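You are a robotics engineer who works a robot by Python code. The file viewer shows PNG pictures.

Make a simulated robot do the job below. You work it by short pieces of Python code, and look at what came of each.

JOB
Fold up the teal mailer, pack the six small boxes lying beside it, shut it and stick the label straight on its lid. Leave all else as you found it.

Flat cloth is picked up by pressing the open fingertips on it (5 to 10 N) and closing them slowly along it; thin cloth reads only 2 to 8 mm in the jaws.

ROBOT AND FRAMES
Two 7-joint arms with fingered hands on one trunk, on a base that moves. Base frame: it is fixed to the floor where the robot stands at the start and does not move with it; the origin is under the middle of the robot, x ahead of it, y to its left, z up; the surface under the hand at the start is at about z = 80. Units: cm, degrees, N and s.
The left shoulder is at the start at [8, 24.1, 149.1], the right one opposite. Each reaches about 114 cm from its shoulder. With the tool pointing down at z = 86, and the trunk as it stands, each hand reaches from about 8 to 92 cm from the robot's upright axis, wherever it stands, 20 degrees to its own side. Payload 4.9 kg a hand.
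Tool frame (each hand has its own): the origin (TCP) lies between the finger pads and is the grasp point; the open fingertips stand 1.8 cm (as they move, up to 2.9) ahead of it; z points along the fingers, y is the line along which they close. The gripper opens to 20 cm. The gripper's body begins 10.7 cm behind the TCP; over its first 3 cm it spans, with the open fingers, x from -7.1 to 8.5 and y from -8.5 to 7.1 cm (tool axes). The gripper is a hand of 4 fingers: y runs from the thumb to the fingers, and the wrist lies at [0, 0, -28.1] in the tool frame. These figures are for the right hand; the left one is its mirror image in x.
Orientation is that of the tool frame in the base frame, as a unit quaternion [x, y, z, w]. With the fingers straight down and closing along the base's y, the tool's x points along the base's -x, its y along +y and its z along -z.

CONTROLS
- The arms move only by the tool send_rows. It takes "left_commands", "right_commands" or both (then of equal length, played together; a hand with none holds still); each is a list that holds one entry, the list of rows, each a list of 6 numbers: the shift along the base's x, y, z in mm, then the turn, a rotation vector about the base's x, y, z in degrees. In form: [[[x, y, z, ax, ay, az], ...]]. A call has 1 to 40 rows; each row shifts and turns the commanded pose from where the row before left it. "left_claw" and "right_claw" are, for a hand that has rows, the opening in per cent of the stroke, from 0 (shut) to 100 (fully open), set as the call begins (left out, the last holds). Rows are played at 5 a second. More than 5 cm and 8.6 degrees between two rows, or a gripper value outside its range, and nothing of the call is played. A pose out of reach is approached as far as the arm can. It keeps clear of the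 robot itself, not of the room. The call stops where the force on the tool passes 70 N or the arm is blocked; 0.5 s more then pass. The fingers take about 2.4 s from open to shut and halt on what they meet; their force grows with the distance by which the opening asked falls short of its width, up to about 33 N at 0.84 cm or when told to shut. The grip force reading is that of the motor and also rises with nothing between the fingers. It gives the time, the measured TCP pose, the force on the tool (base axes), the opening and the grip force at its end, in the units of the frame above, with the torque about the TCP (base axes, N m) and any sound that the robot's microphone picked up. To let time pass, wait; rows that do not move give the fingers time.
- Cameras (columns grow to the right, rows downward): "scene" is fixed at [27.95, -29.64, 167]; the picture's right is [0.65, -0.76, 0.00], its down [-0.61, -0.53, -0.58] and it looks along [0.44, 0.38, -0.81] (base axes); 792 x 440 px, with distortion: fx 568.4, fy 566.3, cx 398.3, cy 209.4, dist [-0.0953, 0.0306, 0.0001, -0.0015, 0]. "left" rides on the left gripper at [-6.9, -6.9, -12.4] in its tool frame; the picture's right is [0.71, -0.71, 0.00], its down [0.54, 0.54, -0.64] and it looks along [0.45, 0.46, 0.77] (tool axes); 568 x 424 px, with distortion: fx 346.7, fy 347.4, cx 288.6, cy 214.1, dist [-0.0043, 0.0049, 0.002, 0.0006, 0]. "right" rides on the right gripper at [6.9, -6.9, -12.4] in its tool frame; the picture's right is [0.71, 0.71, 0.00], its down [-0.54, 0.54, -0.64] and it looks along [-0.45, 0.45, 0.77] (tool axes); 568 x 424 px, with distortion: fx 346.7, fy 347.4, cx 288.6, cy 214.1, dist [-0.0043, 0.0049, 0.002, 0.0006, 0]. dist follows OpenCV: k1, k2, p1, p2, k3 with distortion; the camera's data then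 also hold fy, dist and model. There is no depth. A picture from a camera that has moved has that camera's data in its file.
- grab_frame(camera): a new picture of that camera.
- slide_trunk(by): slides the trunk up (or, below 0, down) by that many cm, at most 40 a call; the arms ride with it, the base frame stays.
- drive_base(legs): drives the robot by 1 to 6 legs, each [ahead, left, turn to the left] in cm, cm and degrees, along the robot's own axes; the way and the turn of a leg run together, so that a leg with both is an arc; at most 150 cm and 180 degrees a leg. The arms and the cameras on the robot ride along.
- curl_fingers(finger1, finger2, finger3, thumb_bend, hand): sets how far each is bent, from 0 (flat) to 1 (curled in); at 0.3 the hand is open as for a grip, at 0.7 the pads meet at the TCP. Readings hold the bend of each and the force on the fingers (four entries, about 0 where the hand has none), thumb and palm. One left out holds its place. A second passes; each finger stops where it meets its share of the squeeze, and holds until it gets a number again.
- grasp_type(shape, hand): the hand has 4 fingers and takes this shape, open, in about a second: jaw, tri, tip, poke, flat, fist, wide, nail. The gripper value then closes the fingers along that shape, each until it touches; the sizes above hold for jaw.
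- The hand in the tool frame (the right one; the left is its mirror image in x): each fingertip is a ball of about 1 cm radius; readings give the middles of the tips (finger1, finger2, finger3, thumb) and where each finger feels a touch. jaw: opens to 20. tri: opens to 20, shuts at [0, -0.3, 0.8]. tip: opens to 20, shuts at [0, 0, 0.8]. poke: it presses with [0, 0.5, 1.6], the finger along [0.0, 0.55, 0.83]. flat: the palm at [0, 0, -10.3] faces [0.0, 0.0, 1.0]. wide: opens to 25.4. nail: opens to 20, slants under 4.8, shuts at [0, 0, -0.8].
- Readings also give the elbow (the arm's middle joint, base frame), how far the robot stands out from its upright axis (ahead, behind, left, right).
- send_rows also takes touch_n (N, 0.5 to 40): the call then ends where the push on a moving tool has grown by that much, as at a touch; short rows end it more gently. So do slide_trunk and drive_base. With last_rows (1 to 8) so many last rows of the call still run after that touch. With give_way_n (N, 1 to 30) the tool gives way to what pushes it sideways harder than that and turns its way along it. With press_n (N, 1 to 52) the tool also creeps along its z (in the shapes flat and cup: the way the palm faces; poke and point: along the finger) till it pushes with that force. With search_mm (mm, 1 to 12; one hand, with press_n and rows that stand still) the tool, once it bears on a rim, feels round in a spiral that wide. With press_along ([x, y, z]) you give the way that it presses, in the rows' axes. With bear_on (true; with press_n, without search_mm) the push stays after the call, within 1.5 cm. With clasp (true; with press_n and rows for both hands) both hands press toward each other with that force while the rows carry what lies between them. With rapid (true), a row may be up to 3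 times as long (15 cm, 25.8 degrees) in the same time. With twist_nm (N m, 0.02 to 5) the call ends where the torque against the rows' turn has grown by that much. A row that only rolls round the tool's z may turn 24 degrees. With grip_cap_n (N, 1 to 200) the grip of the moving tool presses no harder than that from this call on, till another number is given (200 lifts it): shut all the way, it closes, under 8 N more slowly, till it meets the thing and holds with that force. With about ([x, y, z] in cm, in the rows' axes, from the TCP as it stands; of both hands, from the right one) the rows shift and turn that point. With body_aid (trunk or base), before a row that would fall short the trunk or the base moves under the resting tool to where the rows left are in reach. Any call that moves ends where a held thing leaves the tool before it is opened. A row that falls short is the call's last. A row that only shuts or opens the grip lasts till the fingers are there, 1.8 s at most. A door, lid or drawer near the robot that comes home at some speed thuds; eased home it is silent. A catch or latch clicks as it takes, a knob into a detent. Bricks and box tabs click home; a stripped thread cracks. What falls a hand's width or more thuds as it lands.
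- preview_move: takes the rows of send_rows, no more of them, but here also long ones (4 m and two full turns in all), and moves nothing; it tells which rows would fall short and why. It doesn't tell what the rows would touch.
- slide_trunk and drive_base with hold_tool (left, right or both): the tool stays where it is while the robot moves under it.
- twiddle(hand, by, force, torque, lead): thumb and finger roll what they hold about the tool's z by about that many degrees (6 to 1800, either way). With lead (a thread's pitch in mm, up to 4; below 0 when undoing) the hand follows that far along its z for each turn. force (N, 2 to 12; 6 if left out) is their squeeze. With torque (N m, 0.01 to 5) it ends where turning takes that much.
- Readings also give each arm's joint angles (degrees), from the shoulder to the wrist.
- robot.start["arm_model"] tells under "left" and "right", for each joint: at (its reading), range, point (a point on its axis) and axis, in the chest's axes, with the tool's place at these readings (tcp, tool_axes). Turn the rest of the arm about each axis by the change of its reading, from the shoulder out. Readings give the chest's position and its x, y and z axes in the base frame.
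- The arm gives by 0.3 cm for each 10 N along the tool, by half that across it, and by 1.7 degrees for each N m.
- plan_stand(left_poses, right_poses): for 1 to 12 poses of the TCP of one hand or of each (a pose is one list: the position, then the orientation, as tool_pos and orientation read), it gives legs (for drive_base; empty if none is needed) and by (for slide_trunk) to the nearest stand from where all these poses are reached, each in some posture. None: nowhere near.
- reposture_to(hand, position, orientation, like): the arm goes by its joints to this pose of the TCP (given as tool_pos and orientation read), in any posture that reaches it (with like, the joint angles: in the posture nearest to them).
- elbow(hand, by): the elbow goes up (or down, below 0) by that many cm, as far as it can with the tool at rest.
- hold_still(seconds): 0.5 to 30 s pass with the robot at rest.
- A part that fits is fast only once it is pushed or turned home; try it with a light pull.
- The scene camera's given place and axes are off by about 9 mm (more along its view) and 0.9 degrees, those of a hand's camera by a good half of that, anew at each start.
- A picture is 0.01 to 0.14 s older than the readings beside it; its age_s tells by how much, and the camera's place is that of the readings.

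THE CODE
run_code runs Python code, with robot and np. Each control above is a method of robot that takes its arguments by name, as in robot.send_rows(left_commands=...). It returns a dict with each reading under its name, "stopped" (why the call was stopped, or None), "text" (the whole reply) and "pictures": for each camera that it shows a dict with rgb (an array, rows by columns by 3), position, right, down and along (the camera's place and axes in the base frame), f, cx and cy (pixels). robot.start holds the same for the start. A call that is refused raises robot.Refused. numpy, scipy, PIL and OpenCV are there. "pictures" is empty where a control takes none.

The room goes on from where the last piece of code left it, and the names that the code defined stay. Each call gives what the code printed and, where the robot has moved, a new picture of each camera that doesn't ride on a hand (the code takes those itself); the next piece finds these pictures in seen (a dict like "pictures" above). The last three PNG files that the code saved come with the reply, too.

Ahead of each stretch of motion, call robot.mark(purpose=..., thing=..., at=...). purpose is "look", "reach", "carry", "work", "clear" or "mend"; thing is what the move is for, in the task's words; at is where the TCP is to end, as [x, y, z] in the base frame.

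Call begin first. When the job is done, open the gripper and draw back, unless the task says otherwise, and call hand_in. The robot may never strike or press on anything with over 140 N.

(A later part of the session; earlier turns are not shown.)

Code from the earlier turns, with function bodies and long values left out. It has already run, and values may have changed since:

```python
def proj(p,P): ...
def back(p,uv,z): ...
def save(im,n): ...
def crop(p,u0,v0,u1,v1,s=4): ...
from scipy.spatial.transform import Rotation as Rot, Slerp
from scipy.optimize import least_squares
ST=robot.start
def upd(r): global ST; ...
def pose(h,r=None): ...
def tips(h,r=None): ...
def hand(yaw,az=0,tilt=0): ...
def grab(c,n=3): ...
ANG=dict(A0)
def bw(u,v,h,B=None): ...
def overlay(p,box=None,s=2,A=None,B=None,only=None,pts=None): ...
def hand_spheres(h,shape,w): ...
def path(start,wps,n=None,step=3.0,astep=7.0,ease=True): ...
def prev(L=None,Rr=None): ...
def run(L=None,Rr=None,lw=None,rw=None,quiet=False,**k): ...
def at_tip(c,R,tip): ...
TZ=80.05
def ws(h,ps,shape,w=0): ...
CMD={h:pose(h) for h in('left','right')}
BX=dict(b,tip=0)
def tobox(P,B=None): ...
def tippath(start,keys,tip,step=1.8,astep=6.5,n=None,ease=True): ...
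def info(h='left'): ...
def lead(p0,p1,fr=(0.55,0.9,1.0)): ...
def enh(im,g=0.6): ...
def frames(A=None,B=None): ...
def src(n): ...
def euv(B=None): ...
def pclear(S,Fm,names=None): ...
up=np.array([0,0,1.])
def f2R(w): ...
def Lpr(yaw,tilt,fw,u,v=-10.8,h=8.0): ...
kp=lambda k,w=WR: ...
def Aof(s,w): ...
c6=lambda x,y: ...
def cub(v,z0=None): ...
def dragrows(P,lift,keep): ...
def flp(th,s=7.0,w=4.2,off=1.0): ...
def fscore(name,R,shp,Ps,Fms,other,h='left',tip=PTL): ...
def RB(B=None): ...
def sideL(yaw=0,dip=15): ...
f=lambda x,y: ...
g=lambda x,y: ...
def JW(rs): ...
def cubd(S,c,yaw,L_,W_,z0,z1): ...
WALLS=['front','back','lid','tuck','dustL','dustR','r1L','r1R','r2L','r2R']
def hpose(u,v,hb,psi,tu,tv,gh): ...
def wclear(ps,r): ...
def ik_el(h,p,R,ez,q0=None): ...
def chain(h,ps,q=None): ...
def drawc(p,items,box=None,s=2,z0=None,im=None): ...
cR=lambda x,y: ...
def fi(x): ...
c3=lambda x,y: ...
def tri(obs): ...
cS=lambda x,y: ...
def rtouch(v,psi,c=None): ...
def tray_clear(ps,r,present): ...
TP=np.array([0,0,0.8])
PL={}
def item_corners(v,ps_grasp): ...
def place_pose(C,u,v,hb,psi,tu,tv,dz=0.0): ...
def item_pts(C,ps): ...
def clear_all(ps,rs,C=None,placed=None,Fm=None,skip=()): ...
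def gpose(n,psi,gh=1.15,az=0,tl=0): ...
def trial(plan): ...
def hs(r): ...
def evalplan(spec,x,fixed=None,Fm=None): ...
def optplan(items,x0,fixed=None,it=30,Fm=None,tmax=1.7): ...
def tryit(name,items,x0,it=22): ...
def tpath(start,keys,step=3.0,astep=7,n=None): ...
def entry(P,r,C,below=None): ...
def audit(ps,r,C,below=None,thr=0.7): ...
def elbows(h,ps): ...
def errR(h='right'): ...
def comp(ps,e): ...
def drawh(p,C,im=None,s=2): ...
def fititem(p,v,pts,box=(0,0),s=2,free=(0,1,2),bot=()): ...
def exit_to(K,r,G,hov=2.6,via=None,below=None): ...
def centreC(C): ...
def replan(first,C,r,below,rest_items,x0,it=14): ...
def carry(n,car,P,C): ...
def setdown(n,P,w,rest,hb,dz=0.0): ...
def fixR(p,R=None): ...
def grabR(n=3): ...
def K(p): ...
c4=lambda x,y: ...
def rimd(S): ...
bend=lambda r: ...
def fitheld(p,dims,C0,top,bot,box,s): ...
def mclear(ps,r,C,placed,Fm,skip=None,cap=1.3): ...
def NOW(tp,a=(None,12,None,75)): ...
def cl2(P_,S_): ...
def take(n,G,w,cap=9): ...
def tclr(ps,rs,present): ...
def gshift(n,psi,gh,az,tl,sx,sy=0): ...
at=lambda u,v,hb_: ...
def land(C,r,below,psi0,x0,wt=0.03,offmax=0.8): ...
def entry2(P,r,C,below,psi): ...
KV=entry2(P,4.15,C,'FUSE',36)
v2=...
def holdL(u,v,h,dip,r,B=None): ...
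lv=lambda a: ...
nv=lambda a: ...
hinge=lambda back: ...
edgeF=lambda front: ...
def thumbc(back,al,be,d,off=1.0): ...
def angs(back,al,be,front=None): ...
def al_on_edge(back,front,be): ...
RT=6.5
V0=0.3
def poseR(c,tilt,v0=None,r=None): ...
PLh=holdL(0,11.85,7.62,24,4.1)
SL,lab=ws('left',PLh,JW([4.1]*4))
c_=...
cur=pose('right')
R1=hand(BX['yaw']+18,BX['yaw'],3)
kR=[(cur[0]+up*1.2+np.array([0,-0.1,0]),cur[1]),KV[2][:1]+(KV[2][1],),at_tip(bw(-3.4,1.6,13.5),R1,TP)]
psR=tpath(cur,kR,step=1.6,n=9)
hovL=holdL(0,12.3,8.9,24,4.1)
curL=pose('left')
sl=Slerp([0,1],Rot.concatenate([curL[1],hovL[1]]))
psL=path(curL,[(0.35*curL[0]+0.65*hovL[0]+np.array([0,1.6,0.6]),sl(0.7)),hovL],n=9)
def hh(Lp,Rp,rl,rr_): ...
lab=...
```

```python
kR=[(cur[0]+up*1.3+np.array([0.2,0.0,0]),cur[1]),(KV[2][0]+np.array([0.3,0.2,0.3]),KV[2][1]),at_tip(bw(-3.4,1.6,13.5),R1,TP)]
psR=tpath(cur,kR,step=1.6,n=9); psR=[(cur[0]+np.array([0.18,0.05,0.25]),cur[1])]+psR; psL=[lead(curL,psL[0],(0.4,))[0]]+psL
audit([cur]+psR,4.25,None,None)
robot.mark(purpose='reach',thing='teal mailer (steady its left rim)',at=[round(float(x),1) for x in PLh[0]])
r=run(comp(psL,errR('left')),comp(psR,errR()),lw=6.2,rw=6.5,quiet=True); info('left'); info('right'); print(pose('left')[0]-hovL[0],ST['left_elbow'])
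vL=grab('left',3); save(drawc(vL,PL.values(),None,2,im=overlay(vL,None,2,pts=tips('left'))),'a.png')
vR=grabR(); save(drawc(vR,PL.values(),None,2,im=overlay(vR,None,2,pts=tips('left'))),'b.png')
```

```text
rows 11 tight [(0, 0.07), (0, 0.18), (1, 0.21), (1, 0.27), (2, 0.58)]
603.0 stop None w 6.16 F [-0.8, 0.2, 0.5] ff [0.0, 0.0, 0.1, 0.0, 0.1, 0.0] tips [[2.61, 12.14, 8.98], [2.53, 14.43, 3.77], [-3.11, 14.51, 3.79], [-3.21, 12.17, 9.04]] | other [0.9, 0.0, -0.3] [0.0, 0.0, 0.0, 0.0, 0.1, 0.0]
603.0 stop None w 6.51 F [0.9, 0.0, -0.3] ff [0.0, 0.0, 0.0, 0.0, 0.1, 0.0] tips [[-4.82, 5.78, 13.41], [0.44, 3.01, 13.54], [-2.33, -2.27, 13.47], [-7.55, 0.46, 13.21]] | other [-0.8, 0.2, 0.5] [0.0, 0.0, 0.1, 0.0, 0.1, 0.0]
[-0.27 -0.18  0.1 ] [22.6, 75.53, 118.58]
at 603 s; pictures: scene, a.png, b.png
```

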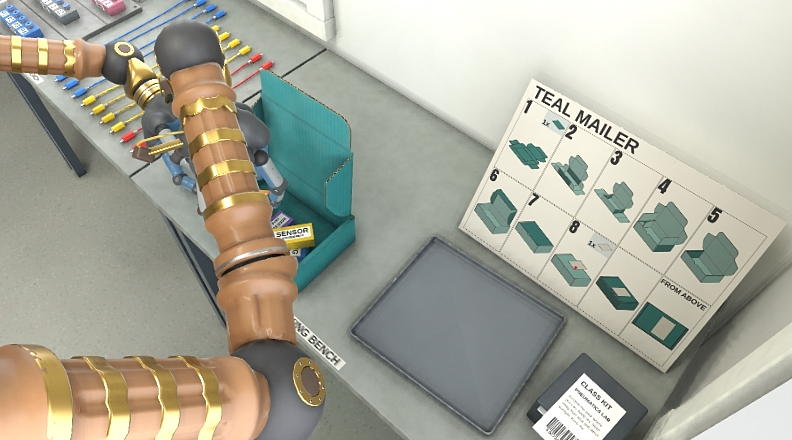

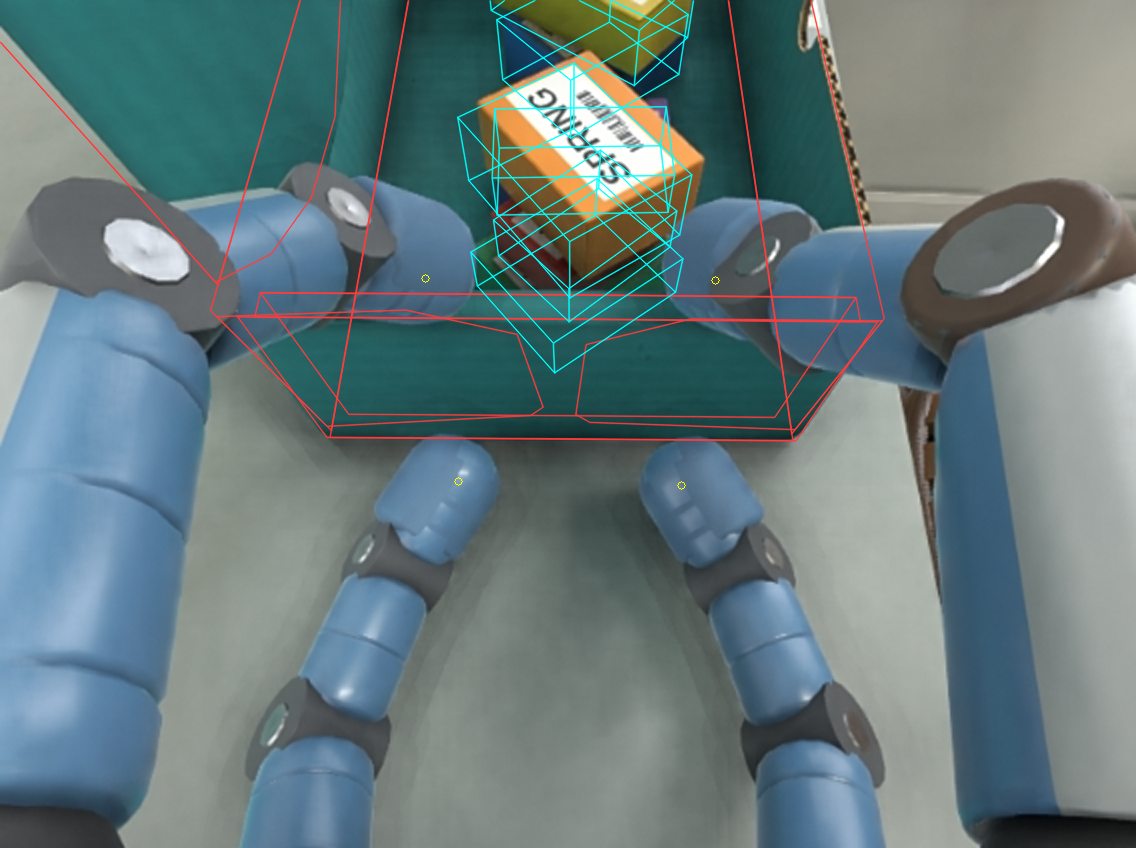

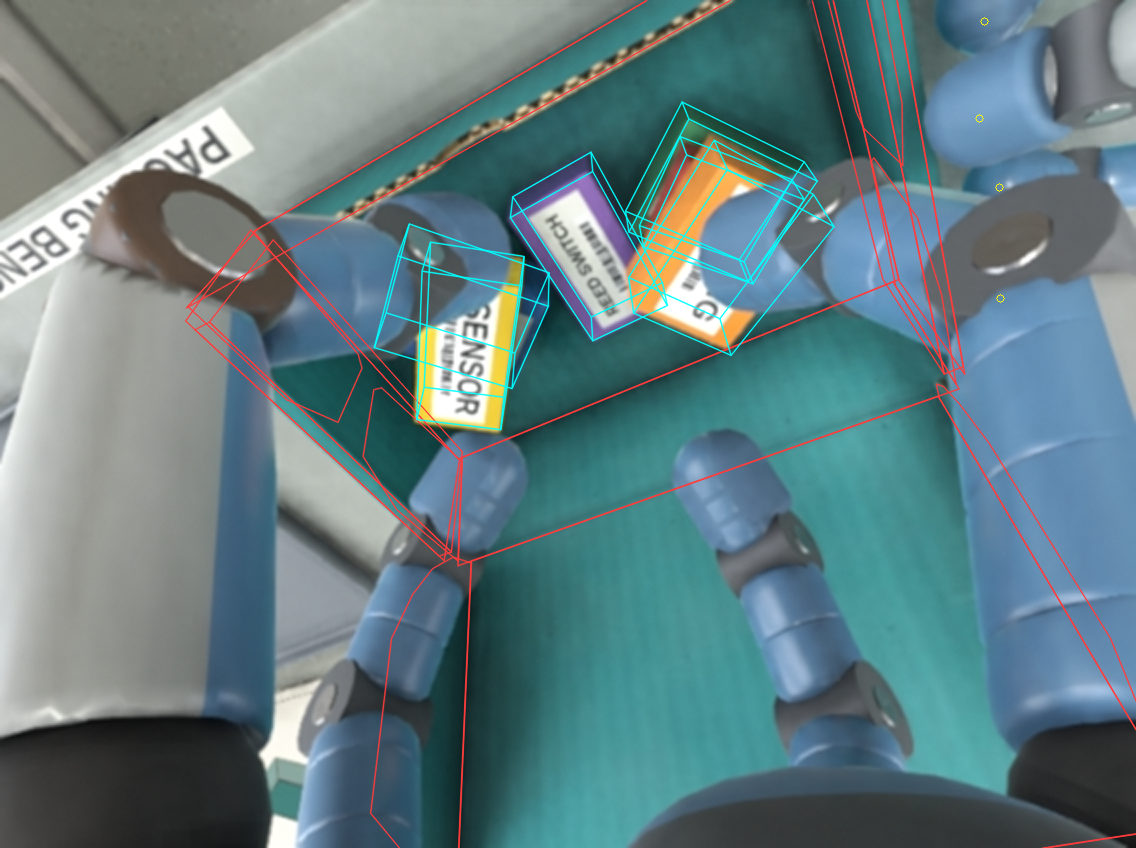

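```python
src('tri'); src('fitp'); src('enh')
save(enh(crop(vL,60,0,500,240,3)) if callable(enh) else crop(vL,60,0,500,240,3),'a.png')
save(crop(vR,280,20,520,220,5),'b.png')
```

```text
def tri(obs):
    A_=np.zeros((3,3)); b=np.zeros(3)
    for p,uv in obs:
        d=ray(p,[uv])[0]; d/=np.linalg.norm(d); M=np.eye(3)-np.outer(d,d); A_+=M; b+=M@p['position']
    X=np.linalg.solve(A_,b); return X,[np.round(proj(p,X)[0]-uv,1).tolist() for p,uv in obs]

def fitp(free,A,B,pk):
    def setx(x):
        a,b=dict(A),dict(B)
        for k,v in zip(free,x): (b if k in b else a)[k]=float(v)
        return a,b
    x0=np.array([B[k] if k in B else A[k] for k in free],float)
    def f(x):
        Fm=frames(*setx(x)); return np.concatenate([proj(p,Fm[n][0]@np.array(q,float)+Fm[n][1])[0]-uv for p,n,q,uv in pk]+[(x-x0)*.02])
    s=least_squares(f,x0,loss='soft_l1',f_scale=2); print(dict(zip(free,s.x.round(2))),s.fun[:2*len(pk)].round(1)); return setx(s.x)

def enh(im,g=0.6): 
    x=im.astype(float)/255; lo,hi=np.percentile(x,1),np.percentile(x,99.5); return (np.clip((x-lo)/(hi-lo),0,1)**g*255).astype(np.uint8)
at 603 s; pictures: a.png, b.png
```

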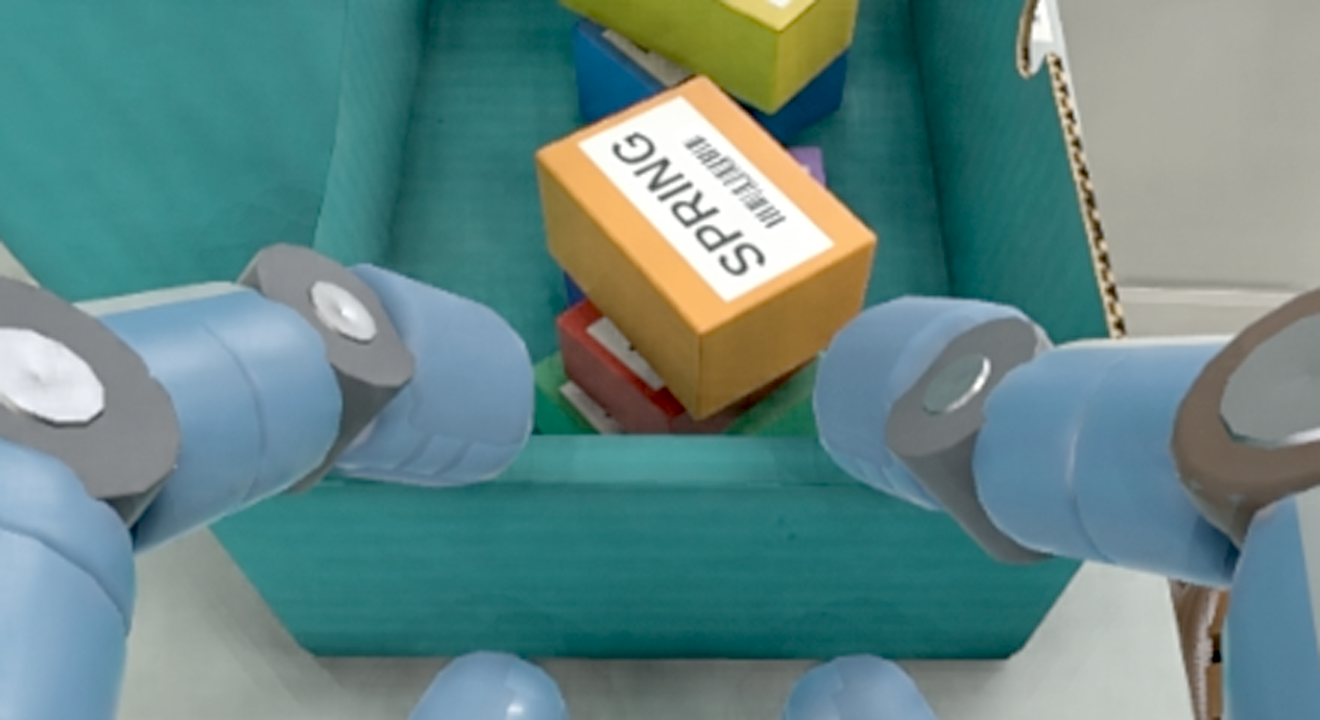

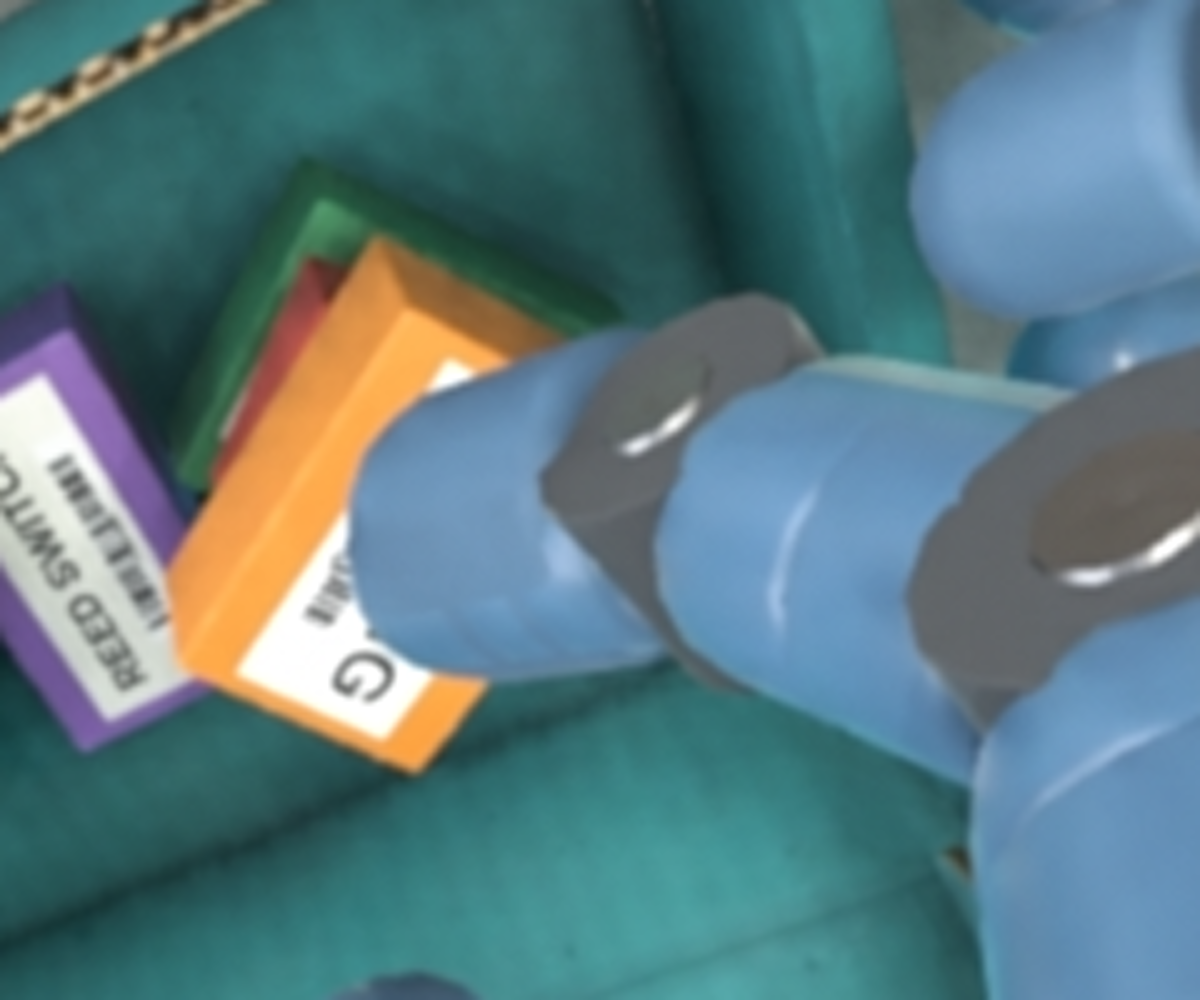

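```python
fl=lambda x,y:np.array([60+(x+.5)/3-.5,(y+.5)/3-.5]); fr=lambda x,y:np.array([280+(x+.5)/5-.5,20+(y+.5)/5-.5])
for a,b in [((535,155),(418,775)),((700,74),(184,668)),((878,238),(408,304))]:
    X,res=tri([(vL,fl(*a)),(vR,fr(*b))]); print(tobox(X).round(2),res)
X,res=tri([(vL,fl(863,312)),(vR,fr(378,236))]); print('bottom',tobox(X).round(2),res)
# rim edges and bottom corners in the left picture
for nm,uv,h in [('rim inner',fl(680,435),6.84),('rim outer',fl(680,486),6.82),('bot back',fl(318,657),0),('bot front',fl(1008,659),0)]:
    print(nm,tobox(back(vL,[uv],TZ+h)[0]).round(2))
w=fititem(vL,PL['SPRING'],[(535,155),(700,74),(878,238),(700,335)],(60,0),3,free=(0,1,2,5,6),bot=[(698,420),(863,312),(549,248)]); print('top',w[5]+w[6]-TZ)
```

```text
[2.41 4.15 6.62] [[0.2, 0.2], [0.0, 0.2]]
[-0.74  1.93  6.67] [[0.9, 1.0], [0.0, 1.1]]
[-3.95  6.24  6.58] [[1.2, 1.0], [-0.2, 1.6]]
bottom [-4.03  6.22  4.68] [[1.8, 1.4], [-0.3, 2.3]]
rim inner [-0.36 10.77  6.84]
rim outer [-0.36 11.73  6.82]
bot back [ 7.36 11.48  0.  ]
bot front [-7.42 11.41  0.  ]
[ 57.39  28.74 127.51   5.6    4.1    2.22  83.91] box [-0.73  4.53  3.86] res 3.0
top 6.074715686527213
at 603 s; pictures: none, as the robot has not moved
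```

```python
save(enh(crop(vR,180,40,360,230,6),0.7),'a.png')
save(enh(crop(vL,220,0,440,110,6),0.7),'b.png')
```

```text
at 603 s; pictures: a.png, b.png
```

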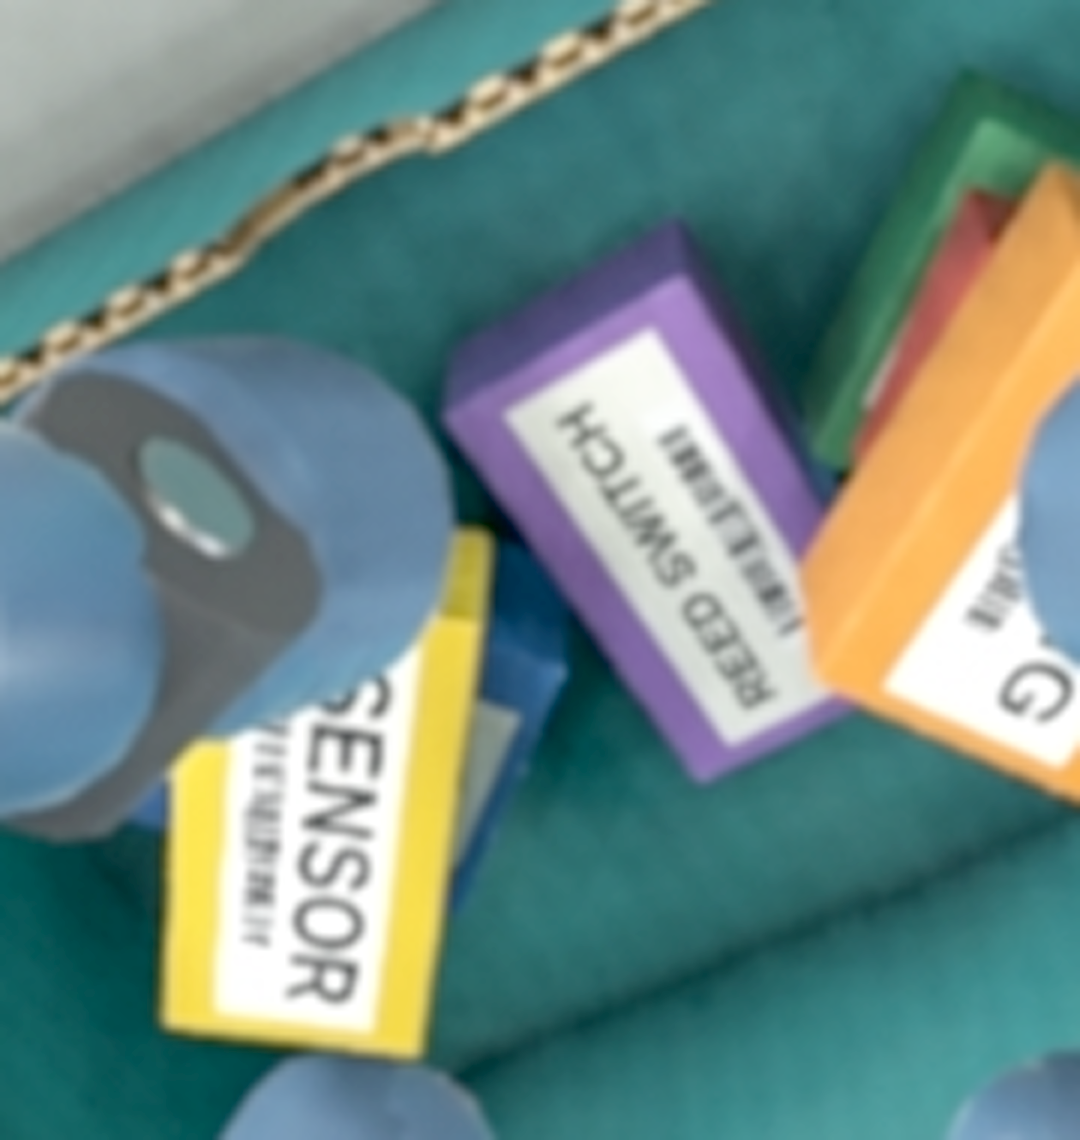

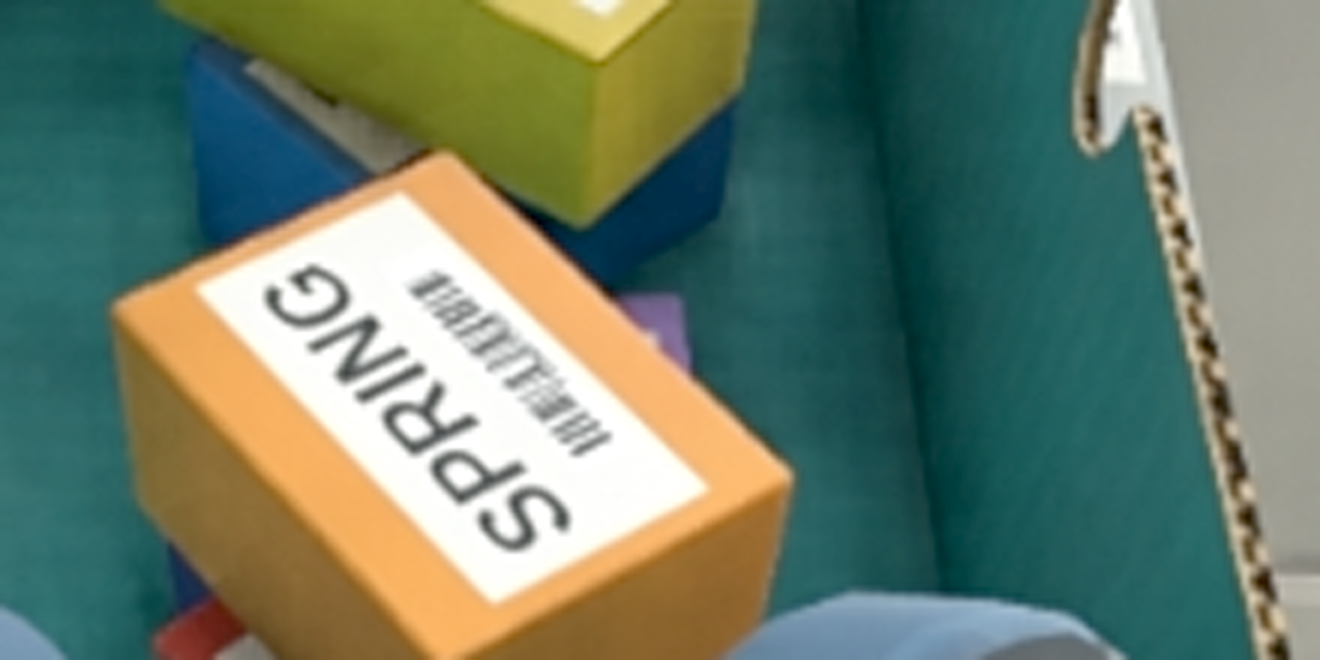

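```python
fl=lambda x,y:np.array([220+(x+.5)/6-.5,(y+.5)/6-.5]); fr=lambda x,y:np.array([180+(x+.5)/6-.5,40+(y+.5)/6-.5])
for nm,a,b in [('notch left corner (6.49)',(1146,110),(430,141)),('REED top (2.13)',(681,293),(446,413)),('SENSOR top (5.04)',(601,62),(481,622)),('SENSOR bot (2.92)',(585,229),(491,532)),('SPRING top',(446,149),(820,680))]:
    X,res=tri([(vL,fl(*a)),(vR,fr(*b))]); print(nm,tobox(X).round(2),res)
print(tobox(cub(PL['REED'],PL['REED'][6])[0]).round(2),tobox(cub(PL['SENSOR'],PL['SENSOR'][6])[0]).round(2),tobox(cub(PL['SPRING'],PL['SPRING'][6])[0]).round(2))
print(tobox(np.array(vL['position'])),tobox(np.array(vR['position'])))
```

```text
notch left corner (6.49) [-7.82  1.16  6.65] [[0.6, 0.5], [-0.0, 1.0]]
REED top (2.13) [-3.82 -1.37  2.44] [[0.9, 0.8], [0.0, 1.2]]
SENSOR top (5.04) [-2.55 -1.48  5.33] [[0.6, 0.6], [0.0, 0.8]]
SENSOR bot (2.92) [-2.55 -1.43  3.27] [[0.7, 0.7], [0.0, 1.0]]
SPRING top [-0.79  1.94  6.68] [[0.8, 0.8], [0.0, 0.9]]
[[ 2.56  2.34  2.13]
 [ 2.67 -1.15  2.13]
 [-3.76 -1.35  2.13]
 [-3.87  2.14  2.13]] [[ 2.99 -5.74  5.04]
 [ 0.86 -8.48  5.04]
 [-4.63 -4.21  5.04]
 [-2.5  -1.47  5.04]] [[-3.57  6.33  6.17]
 [-0.24  8.71  6.17]
 [ 3.02  4.16  6.17]
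 [-0.31  1.77  6.17]]
[-0.39 20.92 20.17] [-13.08   5.8   26.54]
at 603 s; pictures: none, as the robot has not moved
```

```python
fl3=lambda x,y:np.array([60+(x+.5)/3-.5,(y+.5)/3-.5]); fr5=lambda x,y:np.array([280+(x+.5)/5-.5,20+(y+.5)/5-.5])
def adj(p,x):
    q=dict(p); Rr_=Rot.from_rotvec(np.radians(x[3:6])); q['position']=np.array(p['position'])+x[:3]
    for k in('right','down','along'): q[k]=Rr_.apply(p[k])
    return q
def corner(v,top,near):
    A=cub(v,v[6])[0 if top else 1]; return A
obs=[] # (cam, item, top?, uv)
for uv in [fl(111,310),fl(446,149),fl(794,472),fl3(700,335)]: obs.append((0,'SPRING',0,uv))
for uv in [fl(137,495),fl3(698,420)]: obs.append((0,'SPRING',1,uv))
for uv in [fr5(418,775),fr(820,680),fr5(408,304)]: obs.append((1,'SPRING',0,uv))
for uv in [fr(1057,160),fr(800,575)]: obs.append((1,'SPRING',1,uv))
obs+=[(0,'REED',0,fl(681,293)),(1,'REED',0,fr(446,413)),(1,'REED',0,fr(689,276)),(1,'REED',0,fr(703,786)),(1,'REED',1,fr(675,216))]
obs+=[(0,'SENSOR',0,fl(601,62)),(0,'SENSOR',1,fl(585,229)),(0,'SENSOR',1,fl(743,92)),(0,'SENSOR',1,fl(163,14)),(1,'SENSOR',0,fr(481,622)),(1,'SENSOR',1,fr(491,532)),(1,'SENSOR',0,fr(421,1059)),(1,'SENSOR',0,fr(162,1027))]
obs+=[(1,'SEAL',1,fr(970,70)),(1,'SEAL',0,fr(988,120)),(1,'FUSE',1,fr(973,192)),(0,'FITTING',0,fl(190,52)),(0,'FITTING',1,fl(207,238)),(0,'FITTING',1,fl(722,215)),(1,'FITTING',0,fr(563,668))]
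names=['SPRING','REED','SENSOR','SEAL','FUSE','FITTING']; cams=[vL,vR]
idx=[int(np.linalg.norm(proj(cams[c],cub(PL[n_],PL[n_][6])[lv_])-uv,axis=1).argmin()) for c,n_,lv_,uv in obs]
def unpack(x):
    cs=[adj(vL,x[:6]),adj(vR,x[6:12])]; it={n_:PL[n_]+np.r_[x[12+6*i:18+6*i],0] for i,n_ in enumerate(names)}; fl_=x[48]
    for n_ in('REED','SEAL','FITTING'): it[n_][6]=TZ+0.28+fl_
    for a,b in(('FUSE','SEAL'),('SPRING','FUSE'),('SENSOR','FITTING')): it[a][6]=it[b][6]+it[b][5]
    return cs,it,bw(*x[49:52])
def res_(x):
    cs,it,N=unpack(x); r=[(proj(cs[c],cub(it[n_],it[n_][6])[lv_][i])[0]-uv)/0.5 for (c,n_,lv_,uv),i in zip(obs,idx)]
    r+=[(proj(cs[0],N)[0]-fl(1146,110))/0.5,(proj(cs[1],N)[0]-fr(430,141))/0.5]
    hv=11.62+x[52]; r+=[(proj(cs[0],bw(7.5+x[53],hv,0.03))[0]-fl3(318,657))/0.7,(proj(cs[0],bw(-7.5+x[54],hv,0.03))[0]-fl3(1008,659))/0.7]
    r+=[x[:3]/0.3,x[3:6]/0.5,x[6:9]/0.2,x[9:12]/0.4]+[x[12+6*i:18+6*i]/np.array([.4,.4,3,.07,.07,.25 if n_=='SPRING' else .1]) for i,n_ in enumerate(names)]+[x[48:49]/0.05,x[52:55]/0.15]
    return np.concatenate(r)
x0=np.zeros(55); x0[49:52]=[-7.8,1.2,6.5]; s=least_squares(res_,x0,loss='soft_l1',f_scale=1.5); cs,it,N=unpack(s.x)
cov=np.linalg.inv(s.jac.T@s.jac); g_=np.zeros(55); g_[[48,17,35,41]]=1; g_[51]=-1
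print('cams',s.x[:12].round(2),'notch',s.x[49:52].round(2)); print({n_:(it[n_][3:6].round(2).tolist(),round(it[n_][5]+it[n_][6]-TZ,2)) for n_ in names}); print('SPRING top - wall top',round(it['SPRING'][5]+it['SPRING'][6]-TZ-s.x[51],2),'+-',np.sqrt(g_@cov@g_).round(2)); print(s.fun[:2*len(obs)+8].round(1))
```

```text
cams [ 0.02  0.38  0.08 -0.17 -0.11 -0.1   0.01 -0.11  0.04 -0.01  0.11 -0.22] notch [-7.89  1.03  6.5 ]
{'SPRING': ([5.53, 4.01, 2.36], np.float64(6.4)), 'REED': ([6.48, 3.45, 1.9], np.float64(2.18)), 'SENSOR': ([6.96, 3.5, 2.18], np.float64(5.17)), 'SEAL': ([5.37, 4.51, 1.86], np.float64(2.15)), 'FUSE': ([4.5, 3.5, 1.88], np.float64(4.03)), 'FITTING': ([5.94, 4.44, 2.7], np.float64(2.98))}
SPRING top - wall top -0.11 +- 0.07
[-0.8 -0.6  0.2  1.3  0.6  1.4  0.2 -1.1 -0.3  1.2  0.1 -0.5  0.8 -0.4 -2.4  0.4  1.5  0.4 -0.6 -0.  -0.6  0.3  0.3  0.6 -0.3  1.2 -1.1 -0.1 -0.2 -0.4  2.1 -0.1  0.1 -0.   0.2  1.3  0.7 -0.3 -0.5
 -0.4  0.2  0.9 -0.6  0.5 -0.5 -0.8  0.9 -0.2 -0.6 -0.5  0.6  0.5 -0.  -0.1 -0.1  0.1 -0.1 -0.6  0.3 -0.5  0.6 -0.2 -1.1 -0.7  0.1 -1.1 -0.1 -0.4  0.2  0.2]
at 603 s; pictures: none, as the robot has not moved
```

```python
print(s.x[52:55].round(2))
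for n_ in names: PL[n_]=it[n_]
cur=pose('right'); TH_=np.array([0,-RT,0.8]); print(tobox(cur[0]+cur[1].apply(TH_)))
keys=[poseR([-10.2,19.5],6),poseR([-7.5,26],10),poseR([2,28.9],12),poseR([10.5,28.8],12),poseR([13.3,27.3],12),poseR([13.2,25.2],12)]
psR=tippath(cur,keys,TH_,step=3.6,astep=7)
Fm=frames()
for q in psR:
    S,lab=ws('right',q,JW([RT]*4)); d=pclear(S,Fm); k=min(d,key=lambda k:d[k].min()); print(tobox(q[0]+q[1].apply(TH_)).round(1),k,lab[d[k].argmin()],round(d[k].min(),2),hh(PLh,q,4.1,RT))
elbows('right',psR); prev(None,psR);
```

```text
[ 0.1  -0.05  0.1 ]
[-9.76 -0.2  13.12]
[-10.   -0.1  14.1] lid f2.0 4.01 (np.float64(5.6), 'f4.1', 'f1.2')
[-10.2   0.1  16.2] tuck f2.0 4.27 (np.float64(7.2), 'f4.1', 'f1.2')
[-10.2   0.3  18.5] tuck f2.0 4.57 (np.float64(9.1), 'f4.0', 'f1.2')
[-9.9  0.3 21.3] tuck f2.1 4.81 (np.float64(11.4), 'f4.0', 'f1.2')
[-8.6  0.3 24.6] tuck f2.1 4.21 (np.float64(13.1), 'cam', 'f1.1')
[-6.8  0.3 26.5] tuck f2.2 3.56 (np.float64(14.1), 'cam', 'f1.2')
[-4.   0.3 27.8] tuck f2.2 2.59 (np.float64(14.9), 'cam', 'f1.2')
[-0.7  0.3 28.7] tuck f2.2 3.63 (np.float64(16.2), 'cam', 'f1.2')
[ 2.6  0.3 28.9] tuck f1.2 2.53 (np.float64(17.6), 'cam', 'f1.2')
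[ 5.8  0.3 28.9] tuck f3.2 2.75 (np.float64(19.2), 'cam', 'f1.1')
[ 8.9  0.3 28.8] tuck f4.2 1.27 (np.float64(20.6), 'f1.0', 'f1.2')
[12.2  0.3 28.3] tuck f4.2 1.29 (np.float64(21.5), 'f1.0', 'f4.2')
[13.3  0.3 26.6] tuck f4.2 1.41 (np.float64(20.7), 'f1.0', 'f4.2')
[13.2  0.3 25.2] tuck f4.1 0.56 (np.float64(19.7), 'f1.0', 'f4.2')
  elbow min y -11.4 q6 -115 ik 0.0
every row is in reach
right fingertips at the last pose, as now bent (base frame): [[77.6, 29.0, 106.4], [81.8, 24.8, 107.3], [77.8, 20.6, 106.4], [73.6, 24.7, 105.5]]
at 603 s; pictures: scene
```

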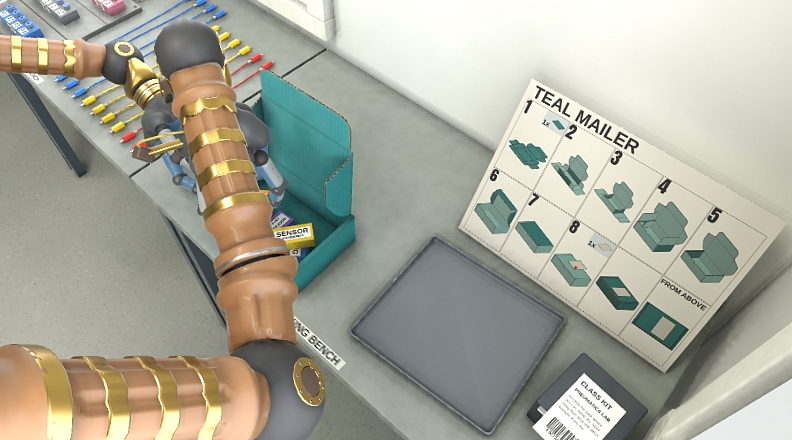

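```python
keys=[poseR([-10.0,19.5],9),poseR([-7.3,26],14),poseR([2,28.9],14),poseR([10.5,28.8],13),poseR([13.3,27.3],12),poseR([13.2,25.2],12)]
psR=tippath(cur,keys,TH_,step=3.6,astep=7)
L1_=holdL(0,11.95,7.95,24,4.1); psL=lead(pose('left'),L1_,(0.25,0.6,0.9,1.0))
robot.mark(purpose='reach',thing='lid of the teal mailer',at=[round(float(x),1) for x in psR[-1][0]])
r=run(comp(psL,errR('left')),comp(psR,errR()),rw=11,quiet=True,grip_cap_n=200); info('left'); info('right'); print(pose('right')[0]-psR[-1][0])
if not r['stopped']:
    robot.mark(purpose='work',thing='teal mailer (hold it down by its left rim)',at=[round(float(x),1) for x in PLh[0]])
    r=upd(robot.send_rows(left_commands=[[[0]*6]*4],press_n=12,press_along=[0,0,-1],bear_on=True)); info('left'); print(ST['left_fingertips'],ST.get('left_touch')); CMD['left']=pose('left')
vL=grab('left',3); save(overlay(vL,None,2,pts=tips('left')),'a.png')
vR=grabR(); save(overlay(vR,None,2,pts=tips('left')),'b.png')
```

```text
606.2 stop None w 6.16 F [0.5, 0.9, 0.2] ff [0.1, 0.0, 0.0, 0.0, 0.1, 0.0] tips [[2.98, 12.16, 8.12], [2.9, 14.44, 2.9], [-2.75, 14.54, 2.93], [-2.83, 12.2, 8.19]] | other [-0.1, 0.2, 0.2] [0.0, 0.1, 0.1, 0.0, 0.1, 0.0]
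606.2 stop None w 10.96 F [-0.1, 0.2, 0.2] ff [0.0, 0.1, 0.1, 0.0, 0.1, 0.0] tips [[20.0, 6.88, 26.91], [26.27, 0.47, 28.32], [20.02, -6.14, 26.89], [13.61, 0.39, 25.55]] | other [0.5, 0.9, 0.2] [0.1, 0.0, 0.0, 0.0, 0.1, 0.0]
[0.43 0.11 0.35]
607.5 stop None w 6.35 F [-0.3, 2.1, 6.8] ff [5.8, 0.1, 0.1, 0.0, 1.0, 0.0] tips [[2.98, 11.99, 7.74], [2.98, 14.48, 2.24], [-2.66, 14.55, 2.26], [-2.81, 12.2, 7.53]] | other [0.4, -0.6, 0.5] [0.0, 0.0, 0.0, 0.0, 0.1, 0.1]
[[-4.25, -0.28, 0.91], [0.02, 3.98, 0.82], [4.01, -0.01, 0.75], [0.03, -4.18, 0.8]] [[-4.13, 0.32, 2.05], None, None, [0.61, -4.33, 1.98]]
at 607 s; pictures: scene, a.png, b.png
```

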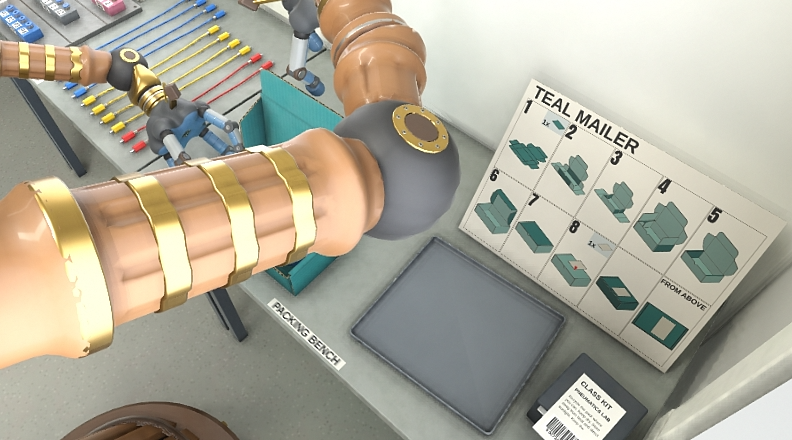

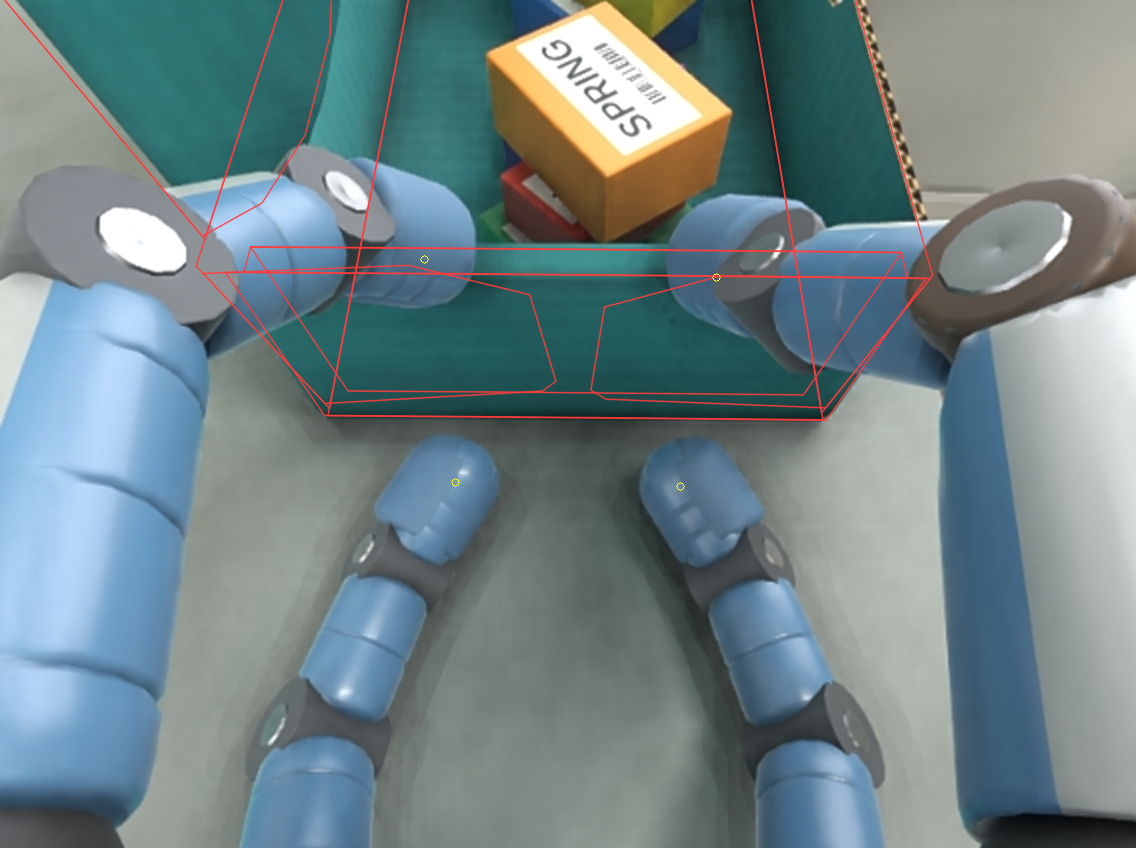

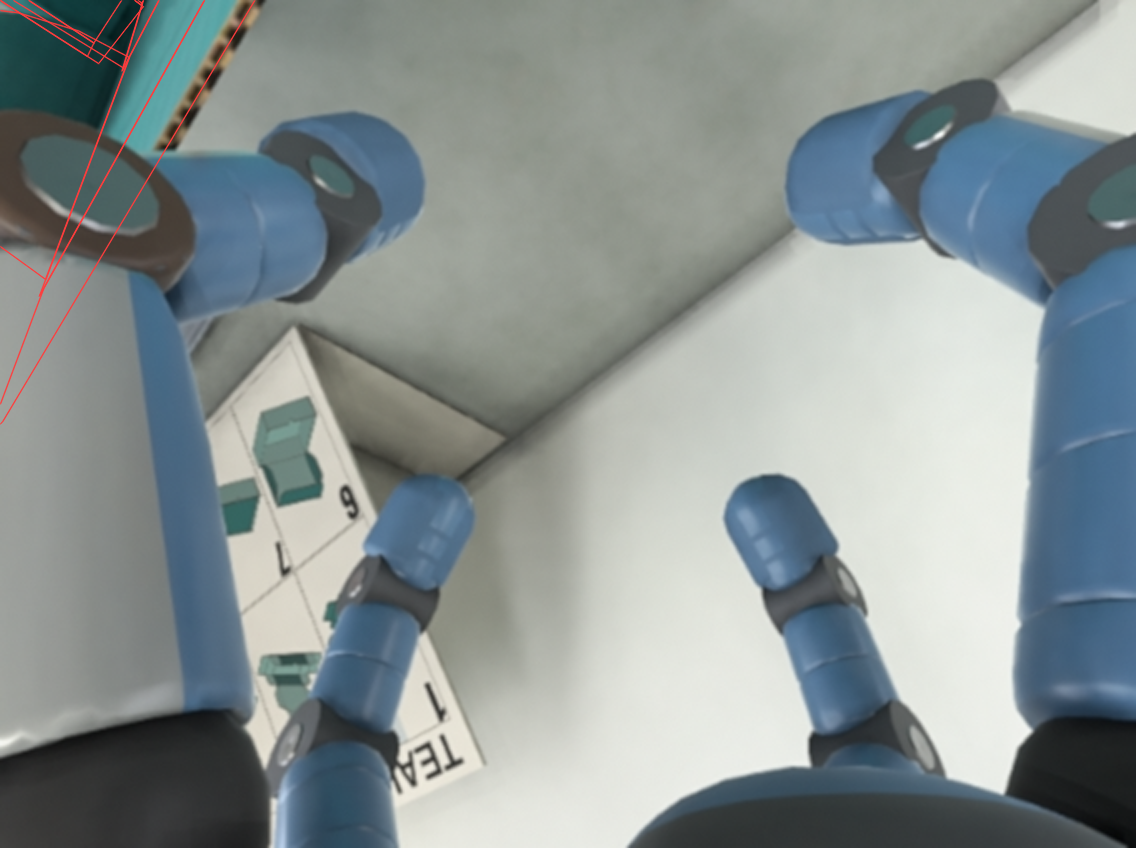

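```python
p_,R_=pose('left'); print([tobox(p_+R_.apply(t)).round(2) for t in ST['left_touch'] if t is not None], ST['right_elbow'],ST['right_joint angles'])
print(r['text'][:300]); print({k:ST[k] for k in ST if 'bear' in k or 'press' in k})
cur=pose('right')
def arcpts(als,d=4.3): return [thumbc(92,a,0,d) for a in als]
keys=[poseR([10.2,25.1],12)]+[poseR(thumbc(92,a,0,d),tl) for a,d,tl in [(84,4.1,12),(72,4.1,11),(60,4.15,11),(48,4.2,11),(36,4.25,12),(25,4.3,14),(18,4.3,15)]]
ps=tippath(cur,keys,TH_,step=2.3,astep=7)
for q in ps:
    S,lab=ws('right',q,JW([RT]*4)); S[:,3]-=0.15
    for al in np.arange(0,100,0.5)[::-1]:
        bk=np.clip(180-al-1.7,82.6,92); d=pclear(S,frames(angs(bk,al,0)),['lid','tuck']); 
        R_,t_=frames(angs(bk,al,0))['tuck']; side=((q[0]+q[1].apply(TH_)-t_)@R_)[2]
        if side<0 and d['tuck'].min()>0 : break
    print(tobox(q[0]+q[1].apply(TH_)).round(1),al,lab[d['tuck'].argmin()],hh(pose('left'),q,4.1,RT))
elbows('right',ps); prev(None,ps);
```

```text
[array([ 3.32, 11.15,  6.81]), array([-3.32, 11.24,  6.78])] [49.53, -10.35, 132.07] [16.3, 66.6, -79.1, 82.8, 54.5, -91.2, 60.5]
clock: 607.5
left_tool_pos: [58.11, 38.33, 85.21]
left_orientation: [0.313, 0.776, -0.504, 0.215]
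left_wrist_force: [-0.3, 2.1, 6.8]
left_mean force: [0.4, 1.5, 3.91]
left_still pressing with: 12
left_wrist_torque: [-0.19, -0.09, 0.08]
left_grip_width: 6.35
left_grasp_force: 0.0
left_shape: jaw
left
{'left_still pressing with': 12}
[12.5  0.2 25.3] 96.0 f4.1 (np.float64(20.0), 'f1.1', 'f4.2')
[10.6  0.3 25.1] 91.5 f4.1 (np.float64(18.7), 'f1.0', 'f1.2')
[ 8.6  0.3 25.1] 87.0 f4.1 (np.float64(17.7), 'f1.0', 'f1.2')
[ 6.7  0.3 25.1] 82.0 f4.1 (np.float64(16.9), 'f1.0', 'f1.2')
[ 4.7  0.3 25. ] 77.0 f4.1 (np.float64(16.1), 'f1.0', 'f1.2')
[ 2.8  0.3 24.6] 72.0 f4.1 (np.float64(15.2), 'f1.0', 'f1.2')
[ 0.9  0.3 24.1] 66.5 f4.2 (np.float64(14.4), 'f1.0', 'f1.2')
[-0.9  0.3 23.4] 61.0 f4.2 (np.float64(13.6), 'cam', 'f1.1')
[-2.6  0.3 22.5] 55.0 f4.2 (np.float64(12.8), 'cam', 'f1.1')
[-4.2  0.3 21.4] 49.0 f4.2 (np.float64(12.1), 'cam', 'f1.1')
[-5.7  0.3 20.1] 43.0 f4.2 (np.float64(11.6), 'cam', 'f1.1')
[-7.1  0.3 18.7] 37.0 f4.2 (np.float64(11.0), 'f4.1', 'f1.2')
[-8.3  0.3 17.2] 31.0 f4.2 (np.float64(9.6), 'f4.1', 'f1.2')
[-9.3  0.3 15.5] 25.0 f4.2 (np.float64(8.4), 'f4.1', 'f1.2')
[-10.    0.3  14.1] 20.0 f4.2 (np.float64(7.5), 'f4.1', 'f1.2')
[-10.3   0.3  13.4] 17.5 f4.2 (np.float64(7.0), 'f4.1', 'f1.2')
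  elbow min y -16.6 q6 -99 ik 0.0
every row is in reach
right fingertips at the last pose, as now bent (base frame): [[54.0, 30.7, 94.9], [60.4, 24.4, 96.6], [54.3, 17.8, 94.9], [47.9, 24.2, 93.2]]
at 607 s; pictures: scene
```

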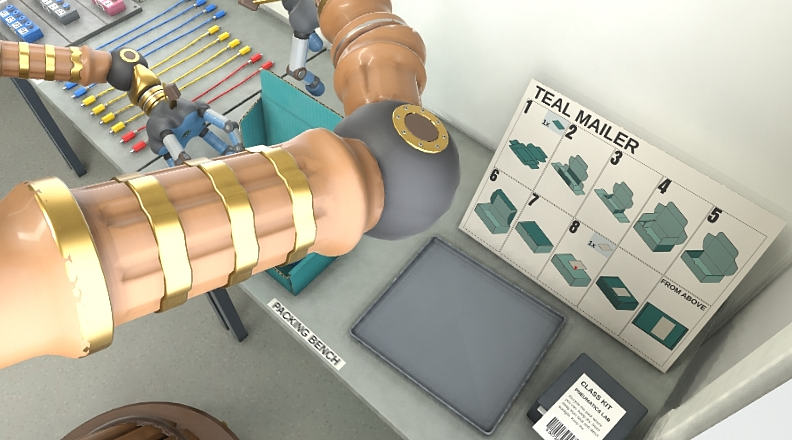

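```python
keys=[poseR([10.2,25.1],12)]+[poseR(thumbc(92,a,0,d,1.15),tl) for a,d,tl in [(84,4.1,12),(72,4.1,11),(60,4.15,11),(48,4.2,11),(38,4.25,12),(30,4.3,13)]]
ps=tippath(cur,keys,TH_,step=2.1,astep=7)
robot.mark(purpose='work',thing='lid of the teal mailer (fold it over)',at=[round(float(x),1) for x in ps[-1][0]])
e=errR(); e=(e[0]*0.5,e[1])
r=run(None,comp(ps,e),quiet=True); info('right'); info('left'); print(ST.get('left_still pressing with'),ST['right_elbow'])
def tpt(h): 
    p_,R_=pose(h); return [None if t is None else tobox(p_+R_.apply(t)).round(2).tolist() for t in (ST.get(h+'_touch') or [])]
print(tpt('right'),tpt('left'))
A=angs(92,30,0)
vL=grab('left',3); save(overlay(vL,None,2,A=A),'a.png'); vR=grabR(); save(overlay(vR,None,2,A=A),'b.png')
```

```text
610.9 stop None w 11.09 F [0.4, 0.3, 1.6] ff [0.0, 0.0, 0.1, 0.0, 1.0, 0.0] tips [[-2.12, 6.75, 18.41], [4.04, 0.26, 19.93], [-2.26, -6.27, 18.34], [-8.57, 0.33, 16.83]] | other [-0.7, -0.1, 12.5] [12.0, 0.1, 0.0, 0.0, 0.1, 0.1]
610.9 stop None w 6.16 F [-0.7, -0.1, 12.5] ff [12.0, 0.1, 0.0, 0.0, 0.1, 0.1] tips [[2.94, 12.25, 7.56], [2.92, 14.49, 2.35], [-2.72, 14.57, 2.3], [-2.85, 12.27, 7.49]] | other [0.4, 0.3, 1.6] [0.0, 0.0, 0.1, 0.0, 1.0, 0.0]
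12 [42.02, -16.46, 122.47]
[None, None, None, [-8.72, 0.29, 15.77]] [[3.29, 11.3, 6.78], None, None, None]
at 611 s; pictures: scene, a.png, b.png
```

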